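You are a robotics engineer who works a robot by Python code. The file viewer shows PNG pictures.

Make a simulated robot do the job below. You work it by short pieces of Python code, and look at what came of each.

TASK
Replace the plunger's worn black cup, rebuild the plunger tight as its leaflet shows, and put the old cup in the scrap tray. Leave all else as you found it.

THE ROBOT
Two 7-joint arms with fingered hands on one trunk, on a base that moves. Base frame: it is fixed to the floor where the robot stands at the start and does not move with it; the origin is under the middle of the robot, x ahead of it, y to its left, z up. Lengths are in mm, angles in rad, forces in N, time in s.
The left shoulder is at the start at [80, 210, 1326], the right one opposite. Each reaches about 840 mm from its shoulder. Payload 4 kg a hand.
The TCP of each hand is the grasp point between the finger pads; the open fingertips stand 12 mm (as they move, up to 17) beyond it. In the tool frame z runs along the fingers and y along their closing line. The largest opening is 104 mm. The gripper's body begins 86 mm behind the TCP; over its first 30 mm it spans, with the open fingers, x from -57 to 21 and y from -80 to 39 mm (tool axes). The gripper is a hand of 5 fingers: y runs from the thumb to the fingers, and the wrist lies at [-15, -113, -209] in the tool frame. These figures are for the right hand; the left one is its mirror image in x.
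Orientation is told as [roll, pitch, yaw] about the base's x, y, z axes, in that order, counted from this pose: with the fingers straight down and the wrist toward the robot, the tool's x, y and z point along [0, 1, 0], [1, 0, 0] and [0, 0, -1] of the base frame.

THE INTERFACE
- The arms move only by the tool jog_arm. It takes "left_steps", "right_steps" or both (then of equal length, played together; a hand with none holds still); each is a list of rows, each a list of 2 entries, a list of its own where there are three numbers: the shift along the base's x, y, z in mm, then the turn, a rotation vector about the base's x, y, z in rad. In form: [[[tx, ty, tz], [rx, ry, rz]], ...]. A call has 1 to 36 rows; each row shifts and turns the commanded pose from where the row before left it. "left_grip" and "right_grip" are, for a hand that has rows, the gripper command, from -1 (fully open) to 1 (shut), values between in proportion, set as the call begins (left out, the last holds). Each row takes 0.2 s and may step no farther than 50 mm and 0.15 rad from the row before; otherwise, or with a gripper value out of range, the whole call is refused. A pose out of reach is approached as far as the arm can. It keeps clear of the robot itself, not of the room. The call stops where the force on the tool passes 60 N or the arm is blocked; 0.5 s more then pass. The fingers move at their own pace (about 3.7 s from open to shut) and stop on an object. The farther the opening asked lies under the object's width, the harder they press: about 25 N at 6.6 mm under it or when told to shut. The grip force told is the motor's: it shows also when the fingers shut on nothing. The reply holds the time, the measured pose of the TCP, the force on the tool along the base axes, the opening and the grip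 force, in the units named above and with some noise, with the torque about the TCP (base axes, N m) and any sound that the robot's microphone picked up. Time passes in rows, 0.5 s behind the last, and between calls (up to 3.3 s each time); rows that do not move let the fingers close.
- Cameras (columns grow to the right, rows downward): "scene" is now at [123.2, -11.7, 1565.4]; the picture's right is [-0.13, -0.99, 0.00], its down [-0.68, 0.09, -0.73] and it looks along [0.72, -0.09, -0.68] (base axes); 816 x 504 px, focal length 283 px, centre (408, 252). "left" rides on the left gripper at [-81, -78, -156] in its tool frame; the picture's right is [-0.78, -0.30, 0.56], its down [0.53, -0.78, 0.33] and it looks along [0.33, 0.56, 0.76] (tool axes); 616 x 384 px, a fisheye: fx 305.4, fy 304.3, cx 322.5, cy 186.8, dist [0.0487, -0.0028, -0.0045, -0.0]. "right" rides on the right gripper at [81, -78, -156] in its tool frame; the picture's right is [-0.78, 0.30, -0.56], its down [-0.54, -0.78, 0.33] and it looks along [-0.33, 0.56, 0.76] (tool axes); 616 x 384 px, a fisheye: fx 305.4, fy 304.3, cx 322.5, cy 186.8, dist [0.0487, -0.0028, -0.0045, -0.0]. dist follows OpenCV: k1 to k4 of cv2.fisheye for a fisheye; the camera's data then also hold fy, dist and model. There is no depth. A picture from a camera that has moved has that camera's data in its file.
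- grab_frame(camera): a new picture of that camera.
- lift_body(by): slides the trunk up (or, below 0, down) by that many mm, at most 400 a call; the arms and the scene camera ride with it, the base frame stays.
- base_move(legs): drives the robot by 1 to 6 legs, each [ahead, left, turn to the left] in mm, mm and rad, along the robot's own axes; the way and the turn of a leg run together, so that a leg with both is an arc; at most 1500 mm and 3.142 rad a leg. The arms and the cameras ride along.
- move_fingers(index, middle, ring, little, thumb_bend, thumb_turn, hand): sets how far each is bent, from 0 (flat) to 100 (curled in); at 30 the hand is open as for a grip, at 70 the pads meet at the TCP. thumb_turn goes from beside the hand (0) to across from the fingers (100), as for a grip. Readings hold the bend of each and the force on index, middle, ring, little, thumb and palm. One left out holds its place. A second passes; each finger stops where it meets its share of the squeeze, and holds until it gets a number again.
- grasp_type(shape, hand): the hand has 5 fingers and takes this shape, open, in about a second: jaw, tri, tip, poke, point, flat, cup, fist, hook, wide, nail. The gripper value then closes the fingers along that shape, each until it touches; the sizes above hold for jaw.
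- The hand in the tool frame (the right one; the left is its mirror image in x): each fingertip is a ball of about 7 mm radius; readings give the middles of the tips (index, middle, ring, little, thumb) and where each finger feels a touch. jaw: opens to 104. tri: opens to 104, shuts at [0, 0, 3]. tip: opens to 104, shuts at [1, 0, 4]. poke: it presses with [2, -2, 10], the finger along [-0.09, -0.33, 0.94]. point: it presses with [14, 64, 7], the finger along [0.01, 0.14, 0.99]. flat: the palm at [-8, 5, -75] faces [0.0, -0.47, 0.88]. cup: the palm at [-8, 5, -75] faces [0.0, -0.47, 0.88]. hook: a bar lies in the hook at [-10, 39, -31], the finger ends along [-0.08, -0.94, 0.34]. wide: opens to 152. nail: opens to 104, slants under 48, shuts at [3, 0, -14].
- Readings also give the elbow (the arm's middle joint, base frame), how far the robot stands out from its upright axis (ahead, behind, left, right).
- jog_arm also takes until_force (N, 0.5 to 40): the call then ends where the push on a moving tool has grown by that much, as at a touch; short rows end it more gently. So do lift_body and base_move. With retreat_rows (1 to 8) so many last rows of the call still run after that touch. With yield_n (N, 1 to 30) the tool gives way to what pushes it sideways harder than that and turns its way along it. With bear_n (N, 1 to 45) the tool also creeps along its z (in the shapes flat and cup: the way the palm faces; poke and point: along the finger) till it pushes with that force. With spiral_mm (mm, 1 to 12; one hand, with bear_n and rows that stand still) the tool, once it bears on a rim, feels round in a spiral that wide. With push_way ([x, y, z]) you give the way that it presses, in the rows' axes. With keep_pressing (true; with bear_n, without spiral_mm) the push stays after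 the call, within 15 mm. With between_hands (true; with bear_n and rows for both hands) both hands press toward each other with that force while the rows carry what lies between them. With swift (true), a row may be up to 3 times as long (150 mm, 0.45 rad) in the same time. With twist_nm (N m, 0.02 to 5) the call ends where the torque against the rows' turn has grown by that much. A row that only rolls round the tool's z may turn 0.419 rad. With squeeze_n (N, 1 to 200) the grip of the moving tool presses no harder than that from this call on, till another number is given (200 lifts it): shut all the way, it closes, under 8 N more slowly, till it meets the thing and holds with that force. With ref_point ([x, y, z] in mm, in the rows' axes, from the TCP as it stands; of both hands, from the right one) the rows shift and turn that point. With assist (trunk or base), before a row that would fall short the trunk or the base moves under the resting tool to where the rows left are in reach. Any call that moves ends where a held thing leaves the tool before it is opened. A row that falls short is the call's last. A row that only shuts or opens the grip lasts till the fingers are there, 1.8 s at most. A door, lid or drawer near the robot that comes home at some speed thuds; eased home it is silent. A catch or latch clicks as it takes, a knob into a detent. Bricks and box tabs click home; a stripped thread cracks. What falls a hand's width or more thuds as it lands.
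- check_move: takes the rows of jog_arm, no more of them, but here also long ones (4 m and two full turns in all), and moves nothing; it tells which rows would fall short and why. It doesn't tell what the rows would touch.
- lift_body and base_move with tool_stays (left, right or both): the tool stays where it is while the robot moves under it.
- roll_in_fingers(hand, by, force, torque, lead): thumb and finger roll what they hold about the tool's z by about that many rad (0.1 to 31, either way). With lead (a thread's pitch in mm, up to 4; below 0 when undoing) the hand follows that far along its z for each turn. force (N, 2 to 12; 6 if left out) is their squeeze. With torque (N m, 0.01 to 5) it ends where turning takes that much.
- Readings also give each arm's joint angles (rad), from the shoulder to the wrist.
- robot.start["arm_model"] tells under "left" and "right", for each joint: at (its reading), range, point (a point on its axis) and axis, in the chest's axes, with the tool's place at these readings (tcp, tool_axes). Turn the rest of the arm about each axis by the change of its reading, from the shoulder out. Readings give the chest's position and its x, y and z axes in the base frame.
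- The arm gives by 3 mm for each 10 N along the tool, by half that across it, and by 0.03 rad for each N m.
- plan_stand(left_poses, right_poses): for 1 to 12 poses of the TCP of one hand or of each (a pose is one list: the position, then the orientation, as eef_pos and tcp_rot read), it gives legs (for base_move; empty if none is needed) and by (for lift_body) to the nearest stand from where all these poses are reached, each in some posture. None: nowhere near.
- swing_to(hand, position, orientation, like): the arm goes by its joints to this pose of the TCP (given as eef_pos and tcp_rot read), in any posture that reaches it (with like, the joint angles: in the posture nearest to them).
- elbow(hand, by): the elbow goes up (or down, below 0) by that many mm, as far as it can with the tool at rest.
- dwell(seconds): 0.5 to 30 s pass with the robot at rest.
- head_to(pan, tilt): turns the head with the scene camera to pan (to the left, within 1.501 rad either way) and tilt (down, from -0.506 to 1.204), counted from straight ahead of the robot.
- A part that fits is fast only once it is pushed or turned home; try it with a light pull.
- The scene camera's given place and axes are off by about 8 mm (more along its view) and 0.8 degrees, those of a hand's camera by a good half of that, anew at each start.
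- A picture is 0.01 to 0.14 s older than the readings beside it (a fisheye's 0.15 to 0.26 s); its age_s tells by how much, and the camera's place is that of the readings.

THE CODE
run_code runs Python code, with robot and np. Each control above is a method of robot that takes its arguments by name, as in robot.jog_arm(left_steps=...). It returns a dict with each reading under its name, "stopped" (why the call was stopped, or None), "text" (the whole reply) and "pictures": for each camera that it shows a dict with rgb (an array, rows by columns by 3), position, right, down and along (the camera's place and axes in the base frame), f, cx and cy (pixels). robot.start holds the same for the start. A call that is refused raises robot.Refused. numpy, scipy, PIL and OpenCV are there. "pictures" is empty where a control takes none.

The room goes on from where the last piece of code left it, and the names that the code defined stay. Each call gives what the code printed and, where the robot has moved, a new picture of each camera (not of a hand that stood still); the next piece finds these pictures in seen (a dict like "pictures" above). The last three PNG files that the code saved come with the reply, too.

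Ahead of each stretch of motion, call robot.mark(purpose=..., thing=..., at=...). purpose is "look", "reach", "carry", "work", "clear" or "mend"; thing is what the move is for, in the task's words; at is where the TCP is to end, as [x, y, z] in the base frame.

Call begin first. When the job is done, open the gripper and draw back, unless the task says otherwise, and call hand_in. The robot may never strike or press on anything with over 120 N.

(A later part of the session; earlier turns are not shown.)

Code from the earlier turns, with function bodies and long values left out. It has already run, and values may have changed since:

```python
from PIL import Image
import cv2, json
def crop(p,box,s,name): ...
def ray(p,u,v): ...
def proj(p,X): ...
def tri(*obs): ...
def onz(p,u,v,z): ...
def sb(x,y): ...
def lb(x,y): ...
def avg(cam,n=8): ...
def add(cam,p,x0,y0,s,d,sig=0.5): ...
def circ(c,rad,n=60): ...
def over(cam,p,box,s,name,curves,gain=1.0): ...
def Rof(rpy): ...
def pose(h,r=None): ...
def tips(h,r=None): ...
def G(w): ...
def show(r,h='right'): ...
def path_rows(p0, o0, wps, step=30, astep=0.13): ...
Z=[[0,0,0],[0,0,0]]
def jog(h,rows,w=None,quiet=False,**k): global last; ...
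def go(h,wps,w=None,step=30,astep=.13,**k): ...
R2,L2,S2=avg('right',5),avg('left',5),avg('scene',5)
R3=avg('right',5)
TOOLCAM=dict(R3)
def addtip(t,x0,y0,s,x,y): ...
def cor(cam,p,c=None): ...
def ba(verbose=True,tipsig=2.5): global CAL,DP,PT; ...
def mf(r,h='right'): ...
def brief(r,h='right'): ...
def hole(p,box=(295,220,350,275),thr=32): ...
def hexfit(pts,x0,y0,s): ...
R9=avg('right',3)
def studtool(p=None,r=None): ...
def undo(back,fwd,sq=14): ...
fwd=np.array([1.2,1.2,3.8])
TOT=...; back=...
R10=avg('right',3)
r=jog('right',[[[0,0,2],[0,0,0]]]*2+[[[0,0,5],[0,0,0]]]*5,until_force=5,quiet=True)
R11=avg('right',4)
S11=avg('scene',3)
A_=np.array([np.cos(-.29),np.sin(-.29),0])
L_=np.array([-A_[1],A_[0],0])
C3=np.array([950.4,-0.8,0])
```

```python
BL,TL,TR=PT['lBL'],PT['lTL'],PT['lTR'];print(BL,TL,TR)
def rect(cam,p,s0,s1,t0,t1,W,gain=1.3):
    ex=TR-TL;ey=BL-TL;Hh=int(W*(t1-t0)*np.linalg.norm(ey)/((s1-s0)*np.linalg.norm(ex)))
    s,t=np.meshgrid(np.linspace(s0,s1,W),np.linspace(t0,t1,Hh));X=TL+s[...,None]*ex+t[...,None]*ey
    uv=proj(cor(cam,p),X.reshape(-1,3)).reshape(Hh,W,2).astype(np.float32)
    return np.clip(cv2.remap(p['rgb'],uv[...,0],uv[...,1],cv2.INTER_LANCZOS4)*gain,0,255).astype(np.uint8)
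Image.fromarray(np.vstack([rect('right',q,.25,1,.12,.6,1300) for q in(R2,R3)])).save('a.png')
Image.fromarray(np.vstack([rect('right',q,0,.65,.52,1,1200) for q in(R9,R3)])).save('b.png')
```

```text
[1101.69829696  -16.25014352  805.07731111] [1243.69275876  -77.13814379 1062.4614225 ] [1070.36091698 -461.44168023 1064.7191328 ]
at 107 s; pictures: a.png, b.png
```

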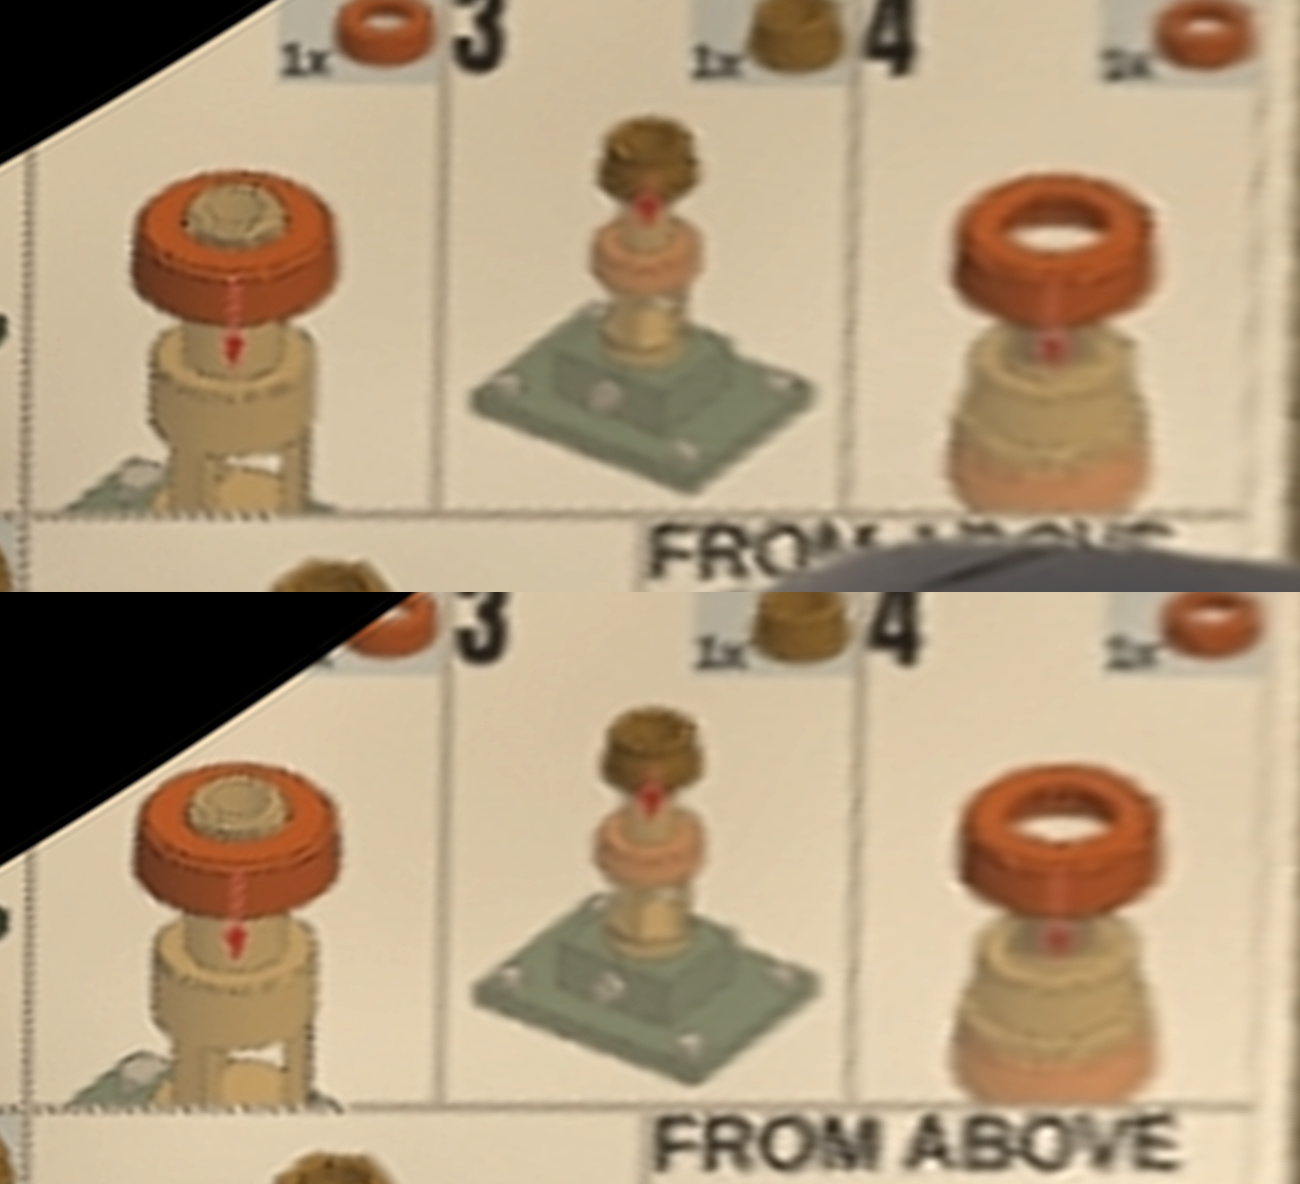

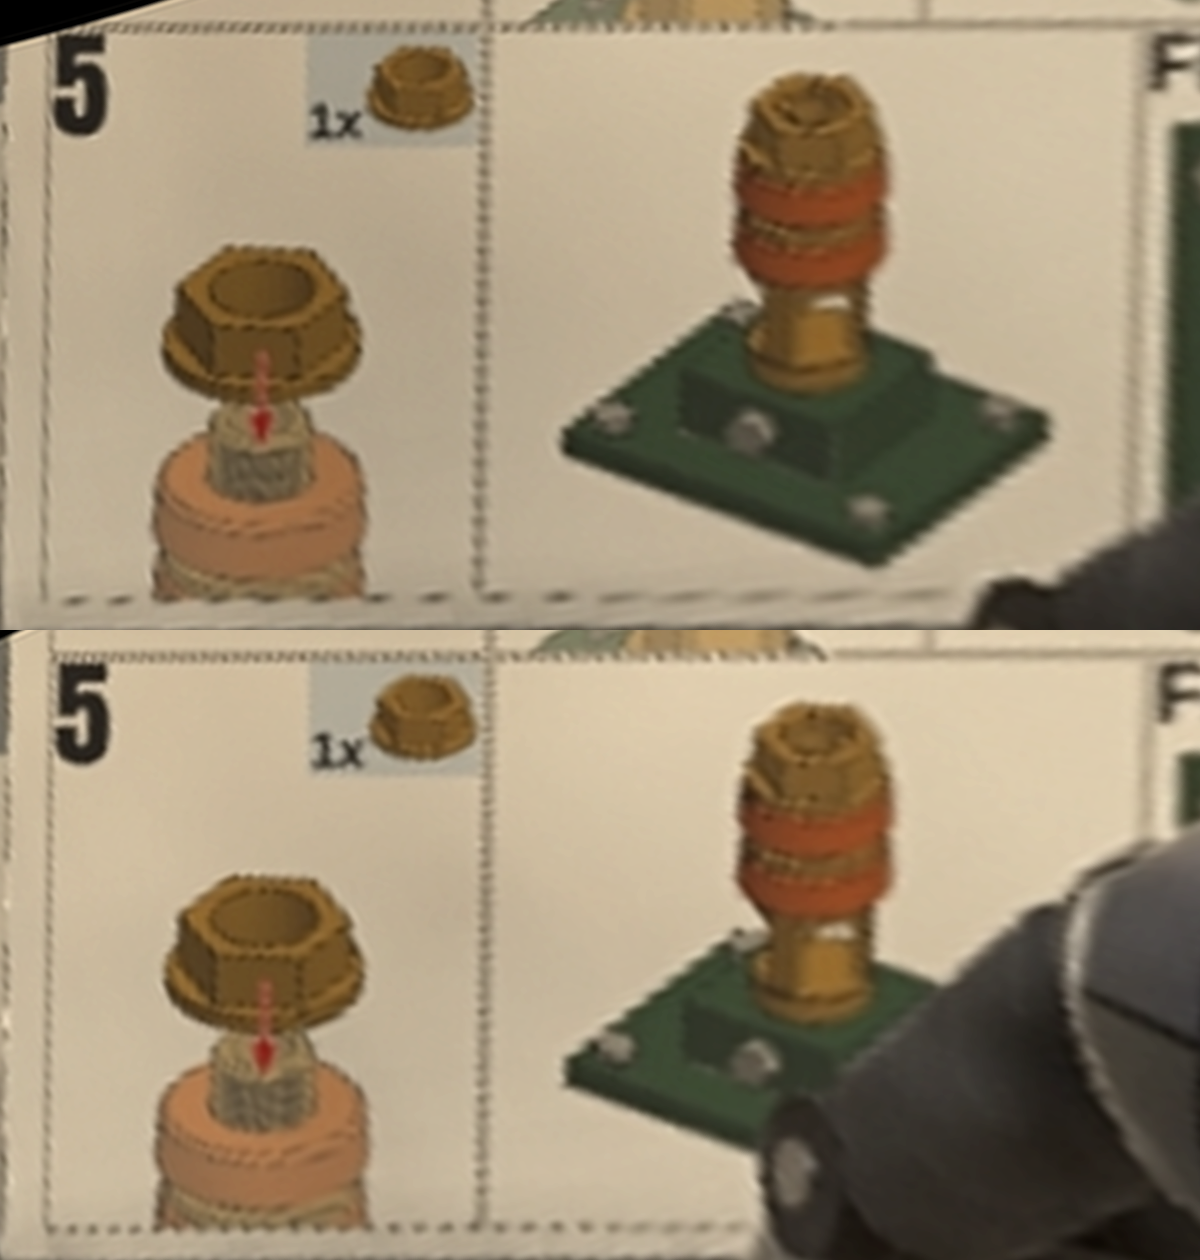

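```python
YW=1.088
NUT=C3-95*A_-175*L_;UC=C3-108*A_-85*L_;SP=C3-108*A_+5*L_;print(NUT,UC,SP)
p,o=pose('right')
wps=[([900,-50,968],[0,0,YW]),([NUT[0]+8,NUT[1]+8,880],[0,0,YW]),([NUT[0],NUT[1],828],[0,0,YW])]
rows=path_rows(p,o,wps)
t=robot.check_move(right_steps=rows+[[[0,0,-20],[0,0,0]],[list(SP-NUT),[0,0,0]],[list(np.array([918,-158,0])-SP),[0,0,0]]])['text'];print(t)
if 'every row' in t:
    robot.mark(purpose='carry',thing="plunger's nut",at=[NUT[0],NUT[1],815])
    r=jog('right',rows,quiet=True);brief(r)
    r=jog('right',[[[0,0,-3],[0,0,0]]]*2+[[[0,0,-1.5],[0,0,0]]]*10,until_force=2.5,quiet=True);brief(r)
    R12=avg('right',3);over('right',R12,(240,190,380,310),8,'a.png',[],1.4)
```

```text
[ 809.32519243 -141.32721683    0.        ] [822.60372231 -51.36788911   0.        ] [848.33942257  34.87405969   0.        ]
every row is in reach
right fingertips at the last pose, as now bent (base frame): [[919.0, -134.0, 802.0], [935.0, -143.0, 802.0], [937.0, -174.0, 871.0], [947.0, -180.0, 876.0], [906.0, -179.0, 803.0]]
110.4 None [808.4, -141.6, 825.2] [-0.001, 0.005, 1.087] F [-0.1 -0.3 -1.2] Tz 0.02 w 29.7 [5.6, 7.9, 0.0, 0.1, 13.5, 0.0] []
112.0 stopped in row 5 (right hand): the force on the tool changed by as much as was asked; the commanded pose now lies on the row's line, as far along as the tool got [809.6, -140.9, 817.7] [-0.001, 0.005, 1.087] F [-0.5  0.2 -0.1] Tz 0.01 w 29.7 [5.6, 8.2, 0.1, 0.0, 14.0, 0.0] []
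at 112 s; pictures: scene, right, a.png
```

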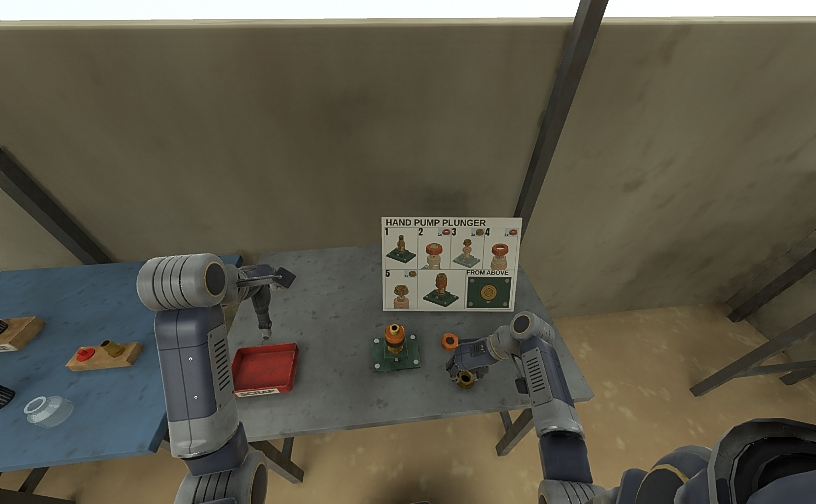

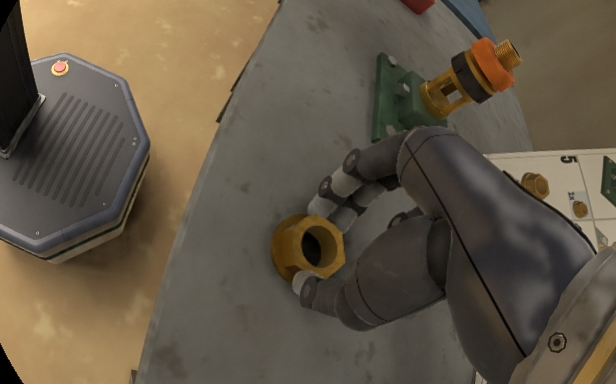

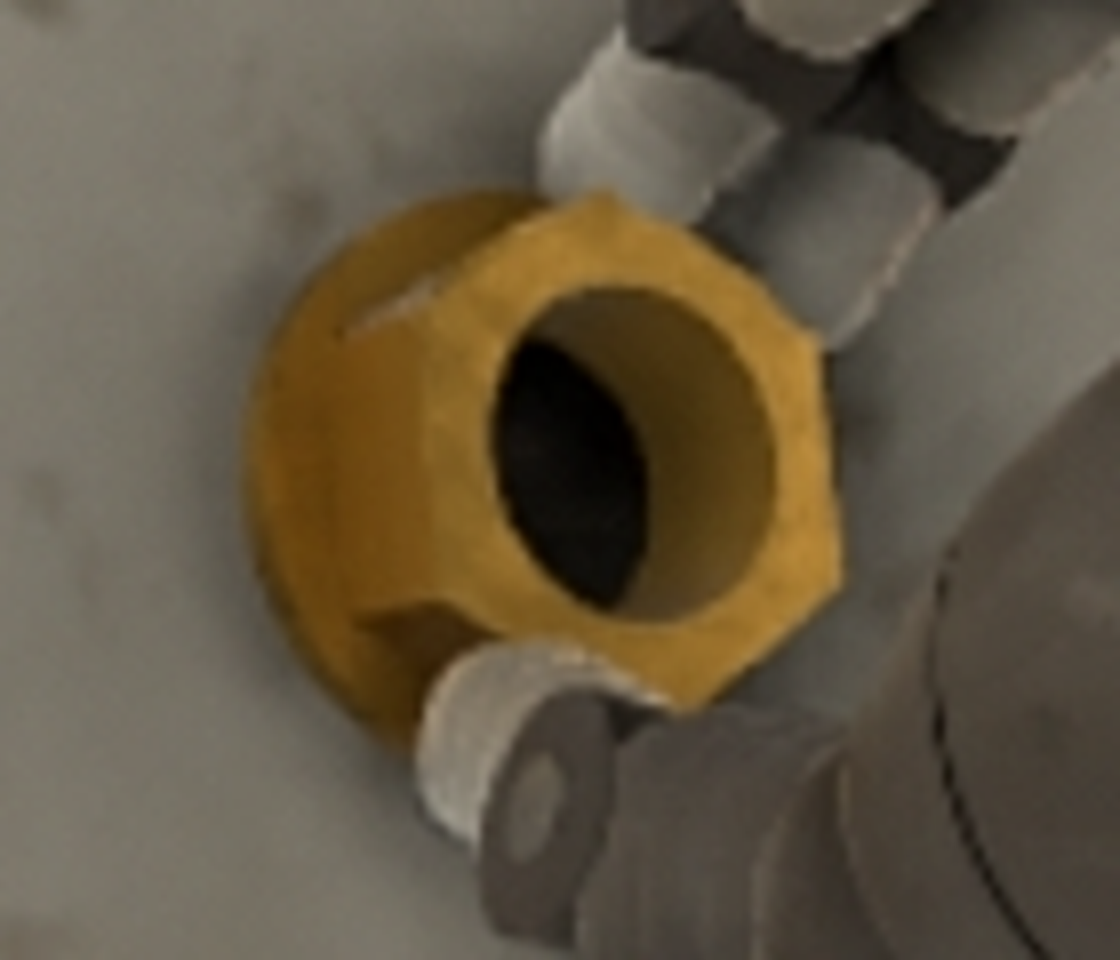

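```python
NUTP=pose('right')[0]
c0=np.array([950.5,-1.2,0])
over('right',R12,(410,20,535,125),10,'a.png',[circ(c0+[0,0,933.2],11),circ(c0+[0,0,918],24),circ(c0+[0,0,902],26),circ(c0+[0,0,897],24),circ(c0+[0,0,882],26)],1.5)
over('right',R12,(410,20,535,125),10,'b.png',[],1.5)
print(hexfit({0:(420,305),1:(604,188),2:(822,337),3:(845,578),5:(437,598)},240,190,8))
```

```text
(array([ 0.6, -1.1,  0.4]), np.float64(2.4), np.float64(1.3))
at 112 s; pictures: a.png, b.png
```

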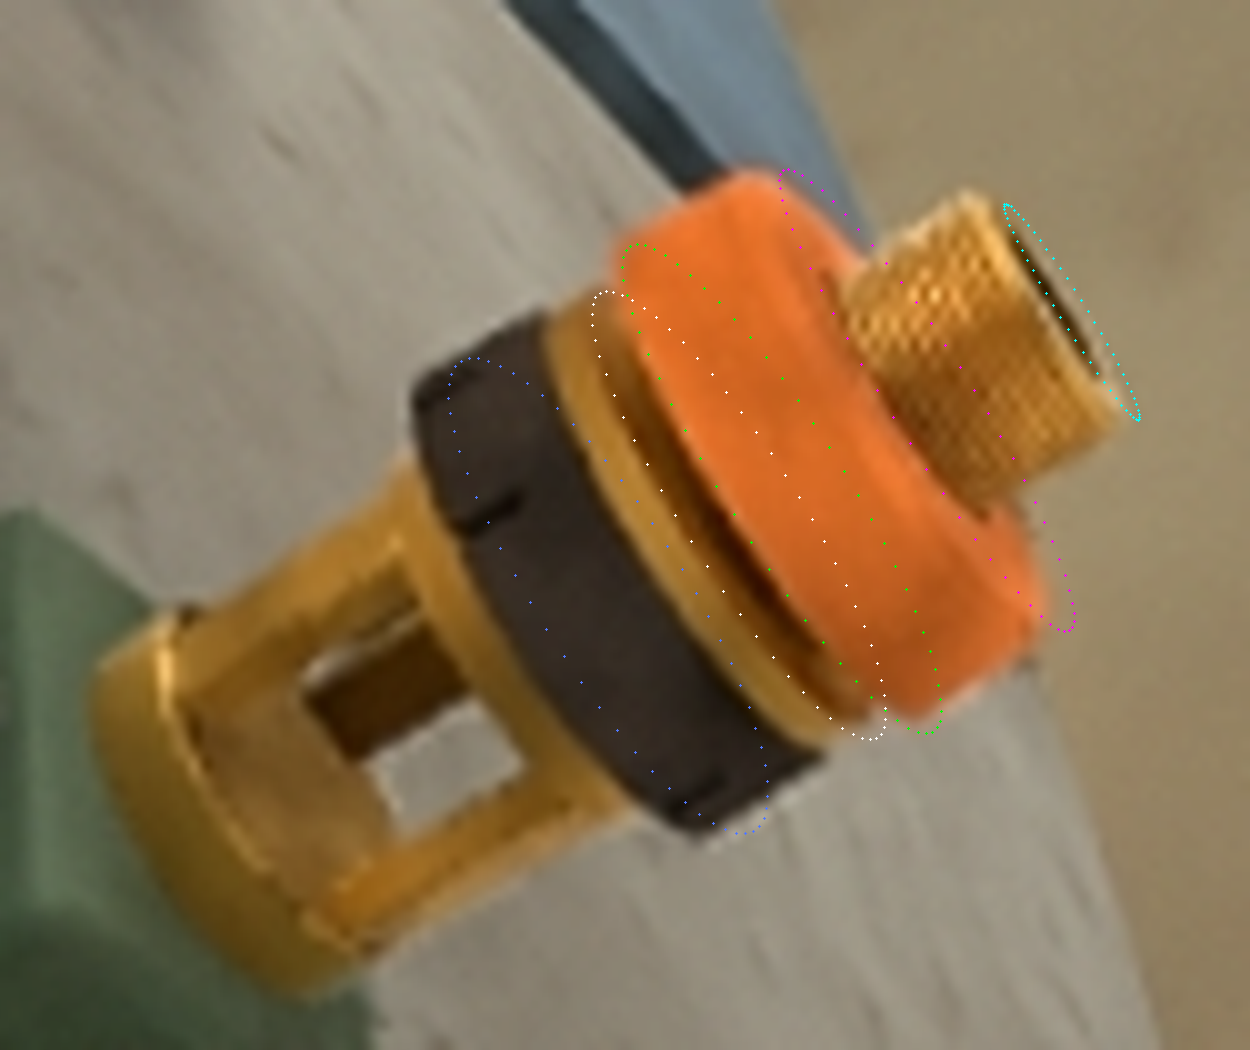

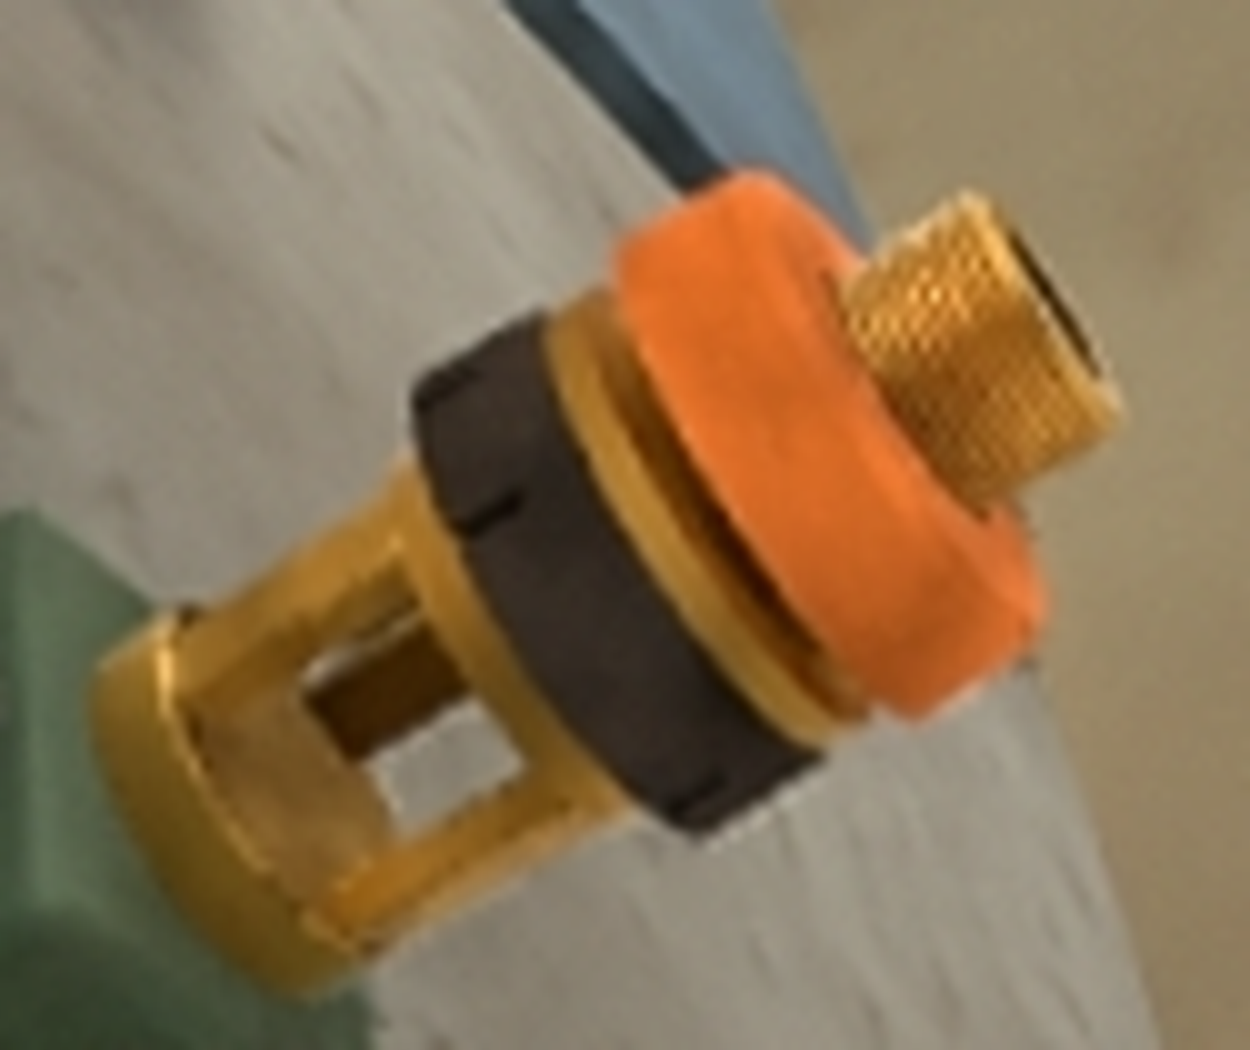

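```python
add('right',R12,410,20,10,dict(top=(1053,300)),0.4)
add('right',R11,170,170,6,dict(bFL=(271,236),bFR=(95,832),bBR=(525,944)),0.4)
ba()
c0=np.r_[PT['top'][:2],0]
def zr(x,y):
    o,d=ray(cor('right',R12),410+x/10-.5,20+y/10-.5);t=(c0[:2]-o[:2])@d[:2]/(d[:2]@d[:2]);X=o+t*d;return round(X[2],1),round(np.linalg.norm(X[:2]-c0[:2]),1)
for n,(a,b) in dict(stud=((970,190),(1122,412)),uctop=((762,170),(1047,612)),ucbot=((615,245),(915,718)),fltop=((585,288),(868,718)),bktop=((542,310),(828,762)),bkbot=((412,392),(700,838))).items(): print(n,zr(*a),zr(*b))
```

```text
rms 0.5
scene [ 2.4  2.2 -0.7] [0.0031 0.0034 0.0017]
right [-1.2 -0.9  7.9] [-0.0043  0.0065 -0.0044]
left [2.1 2.2 3.4] [ 0.0009 -0.0013  0.0021]
bBL [1002.5   38.5  815.8] [0.6 0.6 1.6]
bBR [971.  -63.2 815.8] [0.6 0.6 1.6]
bFL [929.6  61.  815.8] [0.5 0.6 1.6]
bFR [898.3 -40.4 815.8] [0.6 0.6 1.6]
cup [ 918.  -158.3  814.3] [0.7 0.9 1.9]
top [950.4  -1.1 933.3] [0.4 0.5 1.2]
hex [950.3  -1.2 935.3]
stud (np.float64(932.3), np.float64(12.1)) (np.float64(933.3), np.float64(11.3))
uctop (np.float64(917.4), np.float64(23.5)) (np.float64(918.0), np.float64(23.2))
ucbot (np.float64(902.0), np.float64(25.3)) (np.float64(902.2), np.float64(25.7))
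fltop (np.float64(897.2), np.float64(23.6)) (np.float64(898.2), np.float64(23.6))
bktop (np.float64(892.5), np.float64(24.1)) (np.float64(892.8), np.float64(25.4))
bkbot (np.float64(877.3), np.float64(24.6)) (np.float64(877.9), np.float64(25.7))
at 112 s; pictures: none, as the robot has not moved
```

```python
CX,CY=950.3,-0.9
robot.mark(purpose='clear',thing="plunger's nut",at=[NUTP[0],NUTP[1],818])
r=jog('right',[Z],w=46,quiet=True);brief(r)
R13=avg('right',3);r13=r
robot.mark(purpose='reach',thing="upper cup",at=[CX,CY,915])
r=go('right',[(NUTP+[0,0,40],YW),([890,-62,950],YW),([CX-3,CY-3,966],YW),([CX,CY,942],YW)],w=66,quiet=True);brief(r)
R14=avg('right',3)
over('right',R14,(170,150,400,350),5,'a.png',[circ([CX,CY,933],11),circ([CX,CY,902],25.5)],1.4)
over('right',R13,(240,190,380,310),8,'b.png',[],1.4)
```

```text
113.5 None [809.0, -141.3, 817.9] [-0.001, 0.005, 1.087] F [ 0.03 -0.02  0.19] Tz -0.02 w 45.9 [0.0, 0.0, 0.0, 0.0, 0.1, 0.1] []
116.1 None [951.3, -0.3, 943.2] [0.002, -0.003, 1.084] F [ 0.2  0.1 -0.1] Tz -0.01 w 65.5 [0.0, 0.0, 0.0, 0.0, 0.0, 0.0] []
at 116 s; pictures: scene, right, a.png, b.png
```

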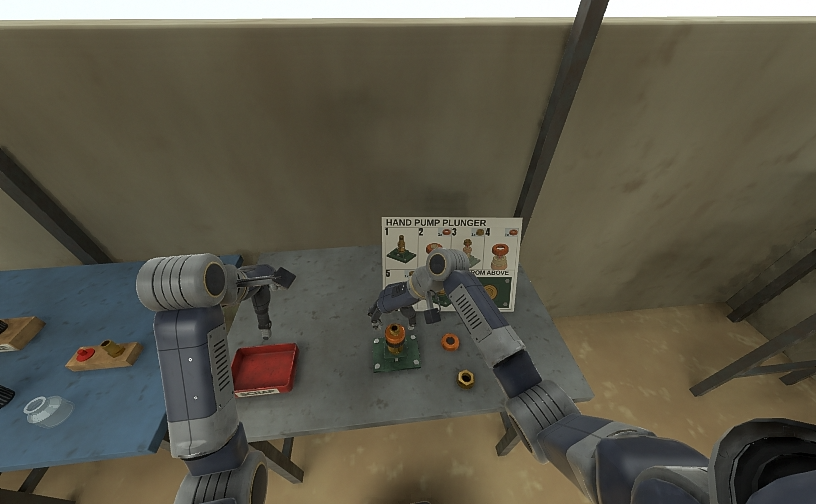

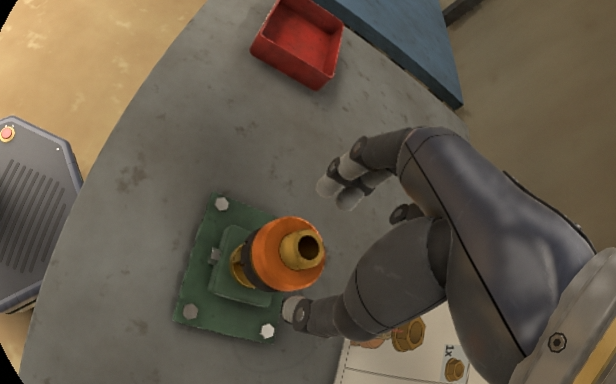

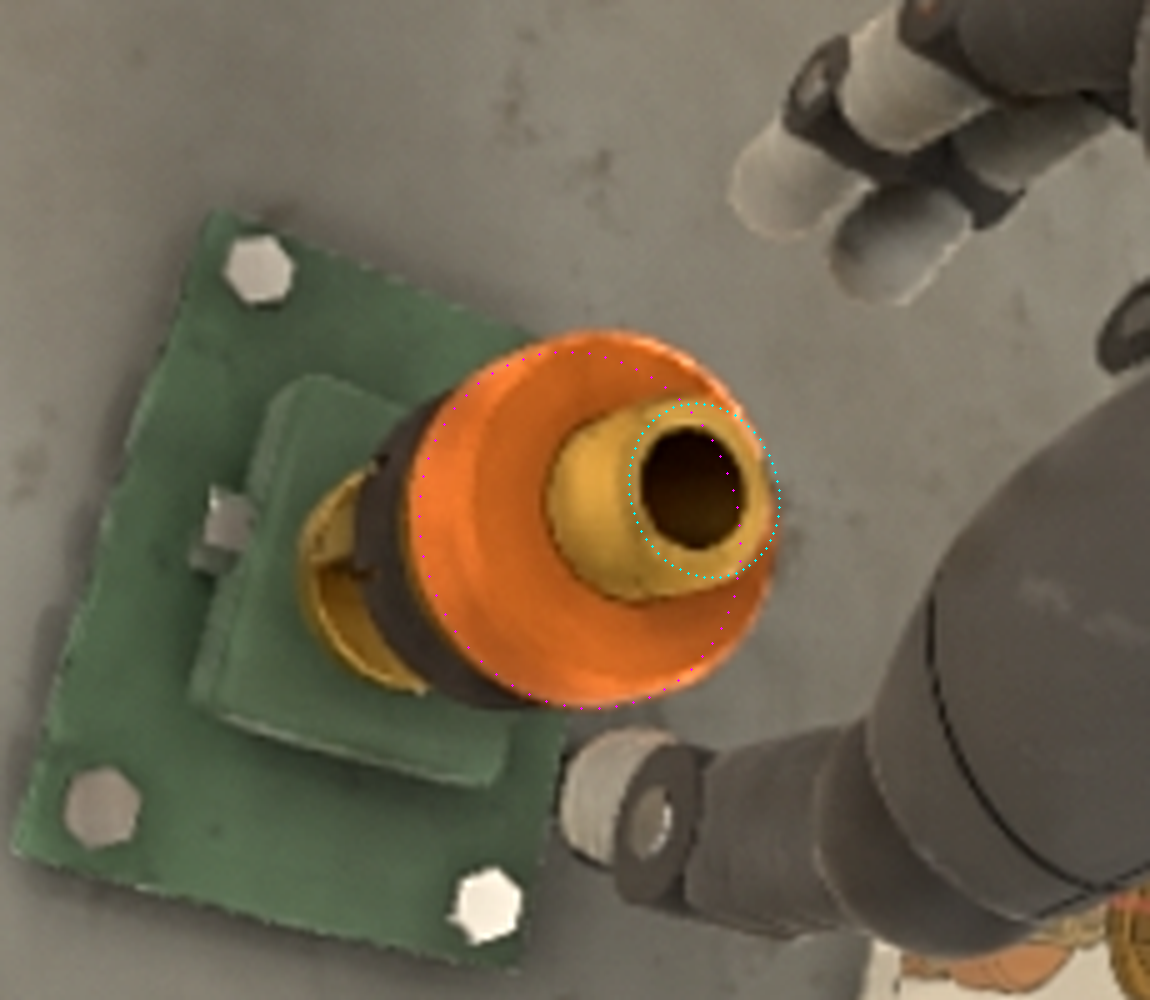

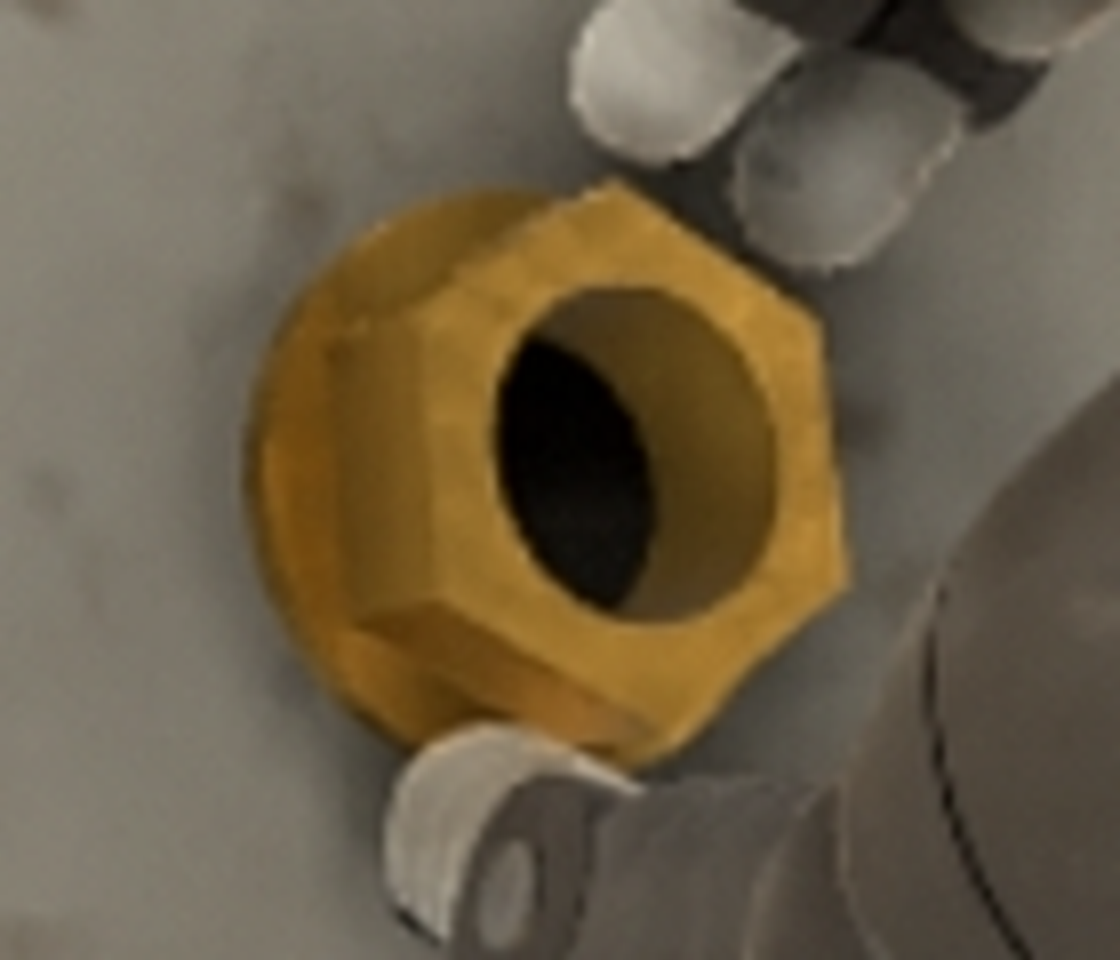

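```python
uv,a=hole(R14,(285,225,335,275));print(uv,onz(cor('right',TOOLCAM),*uv,9.5))
r=jog('right',[[[-.3,0,-8],[0,0,0]],[[-.3,0,-12],[0,0,0]],[[0,0,-7.3],[0,0,0]]],w=61,quiet=True);brief(r)
r=jog('right',[Z,Z,Z],w=0,squeeze_n=9,quiet=True);brief(r);print(r['right_fingertips'],r.get('right_touch'))
R15=avg('right',3);r15=r
over('right',R15,(240,160,400,320),7,'a.png',[],1.4)
```

```text
[307.88241852 247.16123499] [ 3.  -1.5  9.5]
117.2 None [950.3, 0.3, 914.3] [0.001, -0.003, 1.084] F [-0.3 -0.3  0.8] Tz 0.03 w 60.8 [0.0, 0.0, 0.0, 0.0, 0.0, 0.0] []
119.0 None [950.3, -0.0, 913.8] [0.001, -0.003, 1.084] F [0.08 0.27 0.13] Tz 0.01 w 44.3 [4.0, 4.5, 0.0, 0.0, 8.3, 0.0] []
[[8.8, 28.3, 4.4], [-9.1, 29.6, 4.1], [-24.5, -6.6, -62.4], [-36.1, -8.0, -68.3], [-0.2, -31.1, 3.2]] [[6.6, 23.7, 4.7], [-6.8, 23.8, 4.3], None, None, [-0.4, -25.2, 2.8]]
at 119 s; pictures: scene, right, a.png
```

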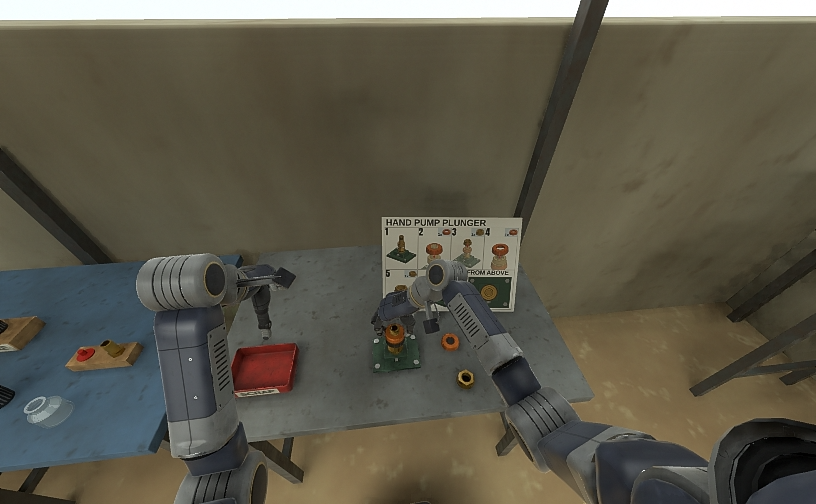

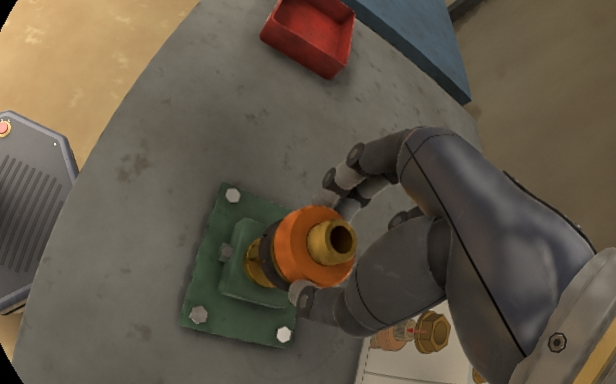

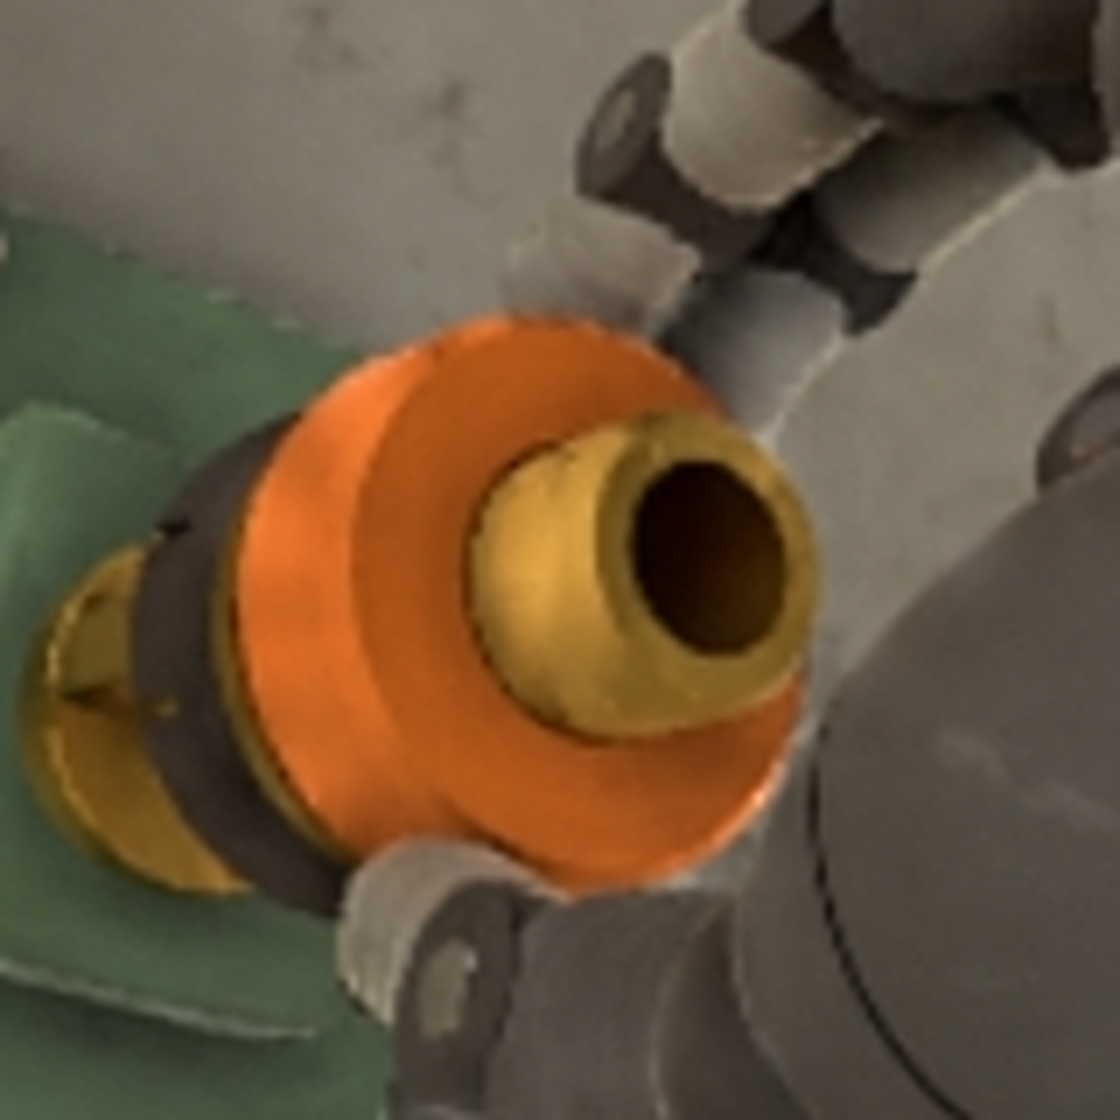

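```python
def up(*dz): return [[[0,0,float(d)],[0,0,0]] for d in dz]
robot.mark(purpose='carry',thing="upper cup",at=[UC[0],UC[1],812])
r=jog('right',up(2,3,5,5,5,5,5,5,5),until_force=6,quiet=True);brief(r)
R16=avg('right',3);r16=r
over('right',R16,(220,160,400,320),6,'a.png',[],1.4)
if not r['stopped'] and r['right_grip_width']>40:
    r=go('right',[([935,-8,960],YW),([868,-35,945],YW),([UC[0]+4,UC[1]+2,870],YW),([UC[0],UC[1],822],YW)],quiet=True);brief(r)
    r=jog('right',up(-2,-2,*[-1.2]*9),until_force=2,quiet=True);brief(r)
    R17=avg('right',3);over('right',R17,(240,160,400,320),7,'b.png',[],1.4)
```

```text
121.3 None [950.9, 0.0, 953.6] [0.001, -0.005, 1.084] F [ 0.1 -0.2  0.1] Tz 0.0 w 44.5 [3.9, 4.3, 0.0, 0.0, 8.2, 0.0] []
123.6 None [822.6, -51.7, 823.8] [0.0, 0.002, 1.096] F [-0.3  0.  -0.1] Tz -0.01 w 44.5 [3.8, 4.3, 0.2, 0.0, 8.3, 0.0] []
126.2 stopped in row 11 (right hand): the force on the tool changed by as much as was asked; the commanded pose now lies on the row's line, as far along as the tool got [821.7, -50.1, 812.0] [0.0, 0.002, 1.096] F [ 0.6  1.2 -0.8] Tz 0.0 w 44.4 [4.2, 4.5, 0.0, 0.0, 8.5, 0.0] []
at 126 s; pictures: scene, right, a.png, b.png
```

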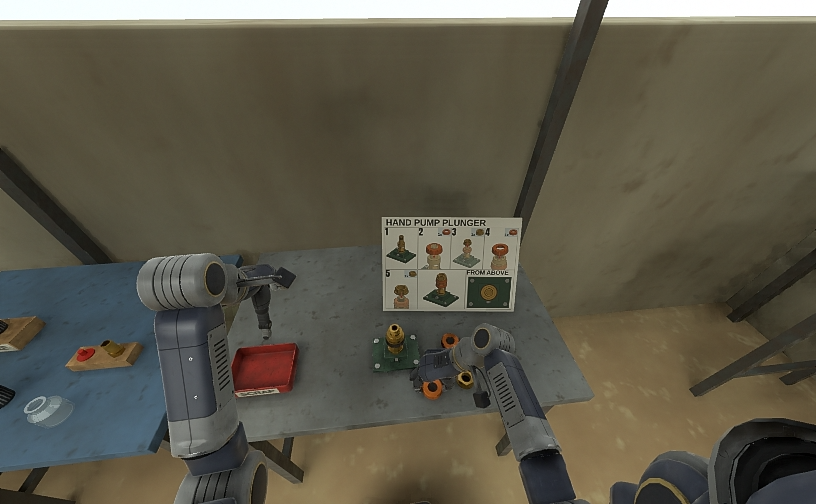

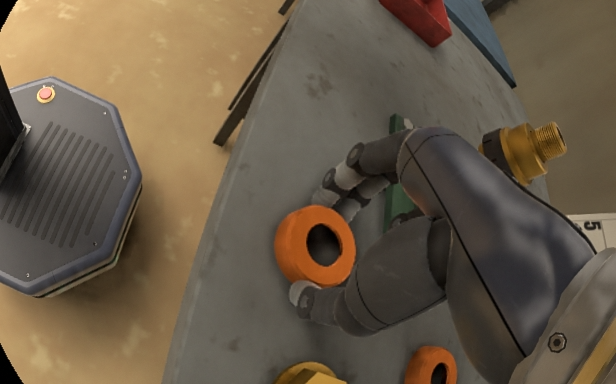

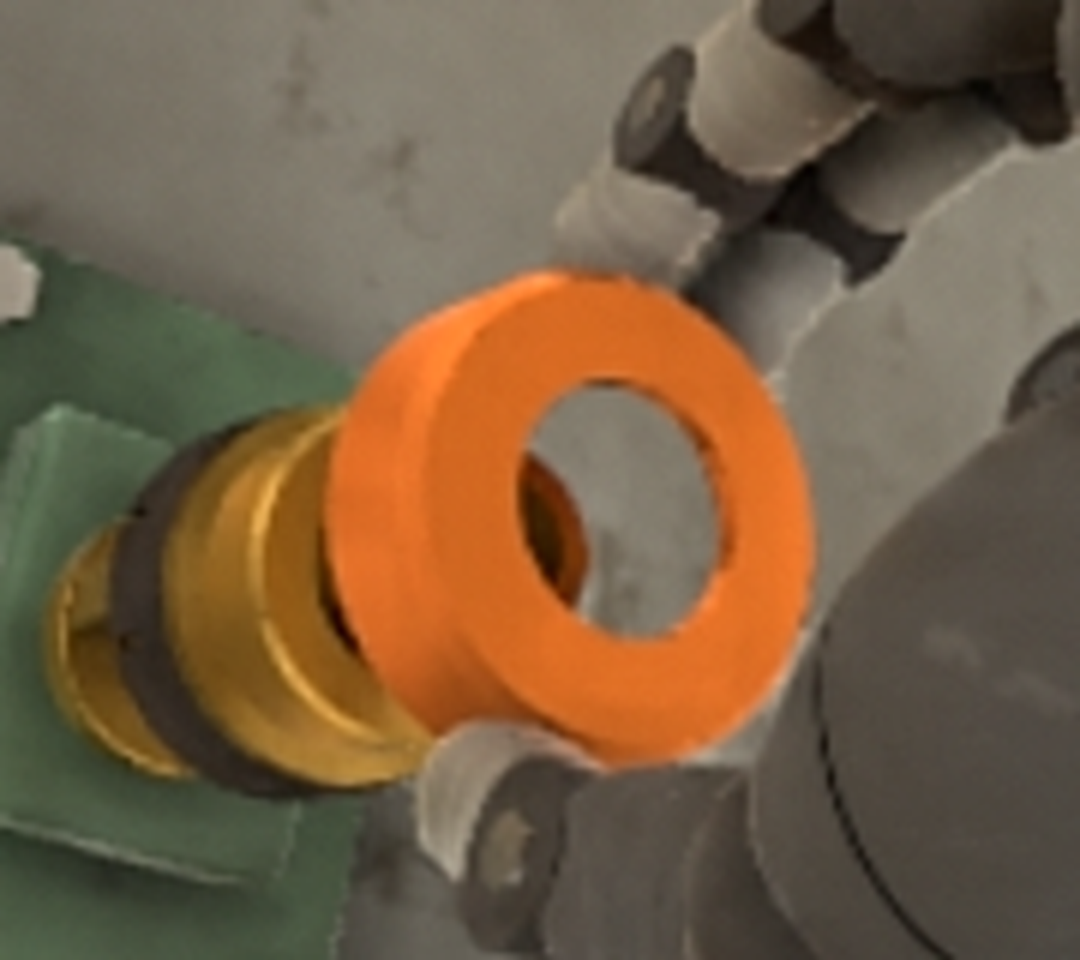

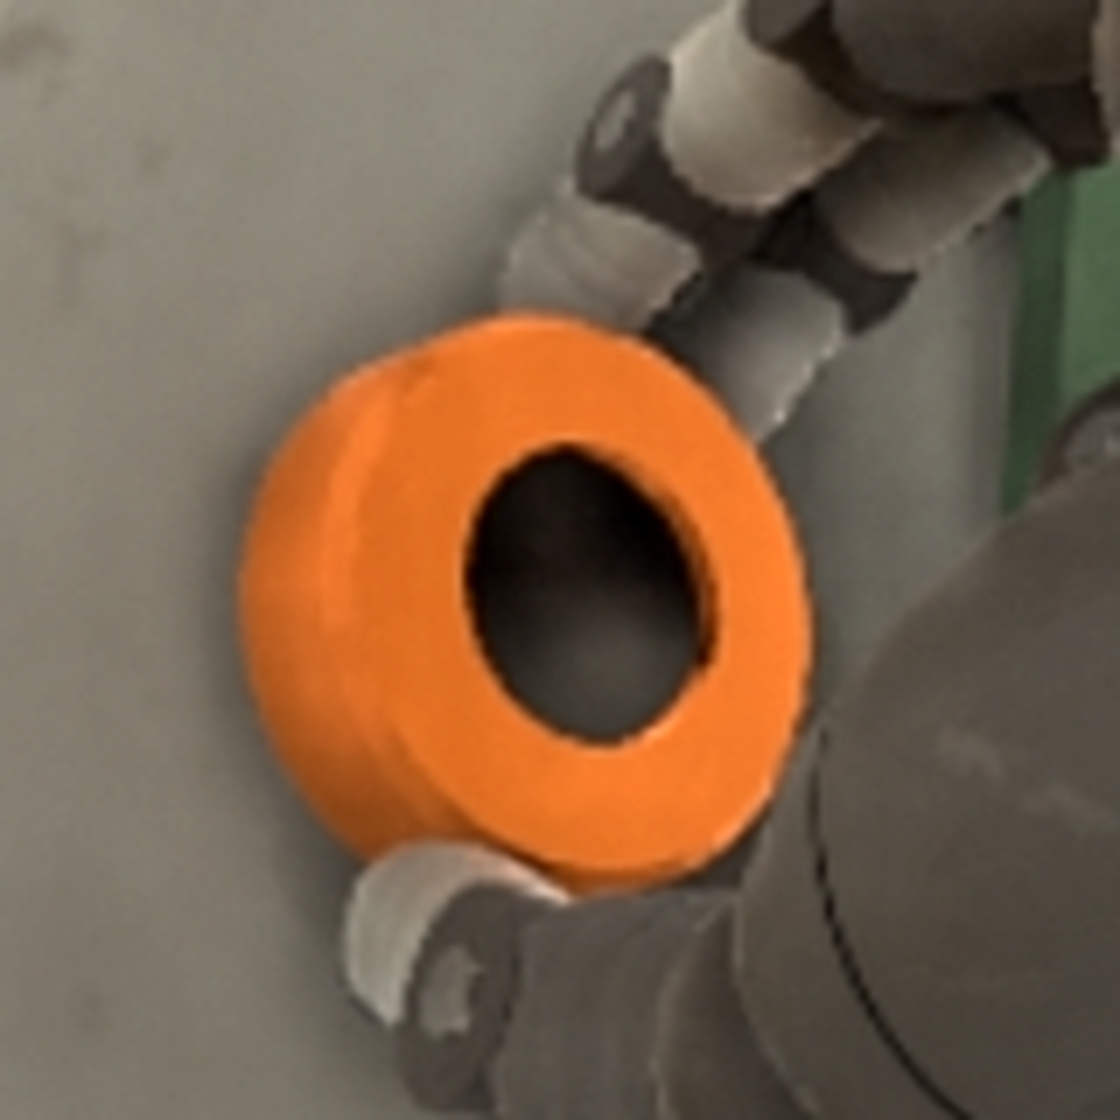

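```python
UCP=pose('right')[0]
over('right',R17,(470,105,580,200),10,'b.png',[circ([CX,CY,933],11),circ([CX,CY,915.5],20),circ([CX,CY,897.5],23.6)],1.4)
robot.mark(purpose='clear',thing="upper cup",at=list(UCP))
r=jog('right',[Z],w=60,quiet=True);brief(r)
R18=avg('right',3);r18=r
robot.mark(purpose='reach',thing="brass spacer",at=[CX,CY,911])
r=go('right',[(UCP+[0,0,45],YW),([868,-35,950],YW),([CX-4,CY-2,964],YW),([CX,CY,940],YW)],quiet=True);brief(r)
R19=avg('right',3)
over('right',R19,(200,170,380,330),6,'a.png',[circ([CX,CY,933],11),circ([CX,CY,915.5],20),circ([CX,CY,897.5],23.6)],1.4)
uv,a=hole(R19,(285,225,335,275));print(uv,onz(cor('right',TOOLCAM),*uv,7))
```

```text
127.4 None [821.7, -50.1, 812.1] [0.0, 0.002, 1.096] F [-0.03  0.06 -0.17] Tz -0.02 w 59.0 [0.1, 0.1, 0.0, 0.0, 0.0, 0.1] []
129.8 None [949.0, -1.2, 939.7] [0.001, -0.004, 1.088] F [ 0.6 -0.1 -1. ] Tz 0.0 w 59.2 [0.0, 0.0, 0.0, 0.1, 0.1, 0.0] []
[314.27329615 243.96146584] [0.9 1.4 7. ]
at 130 s; pictures: scene, right, b.png, a.png
```

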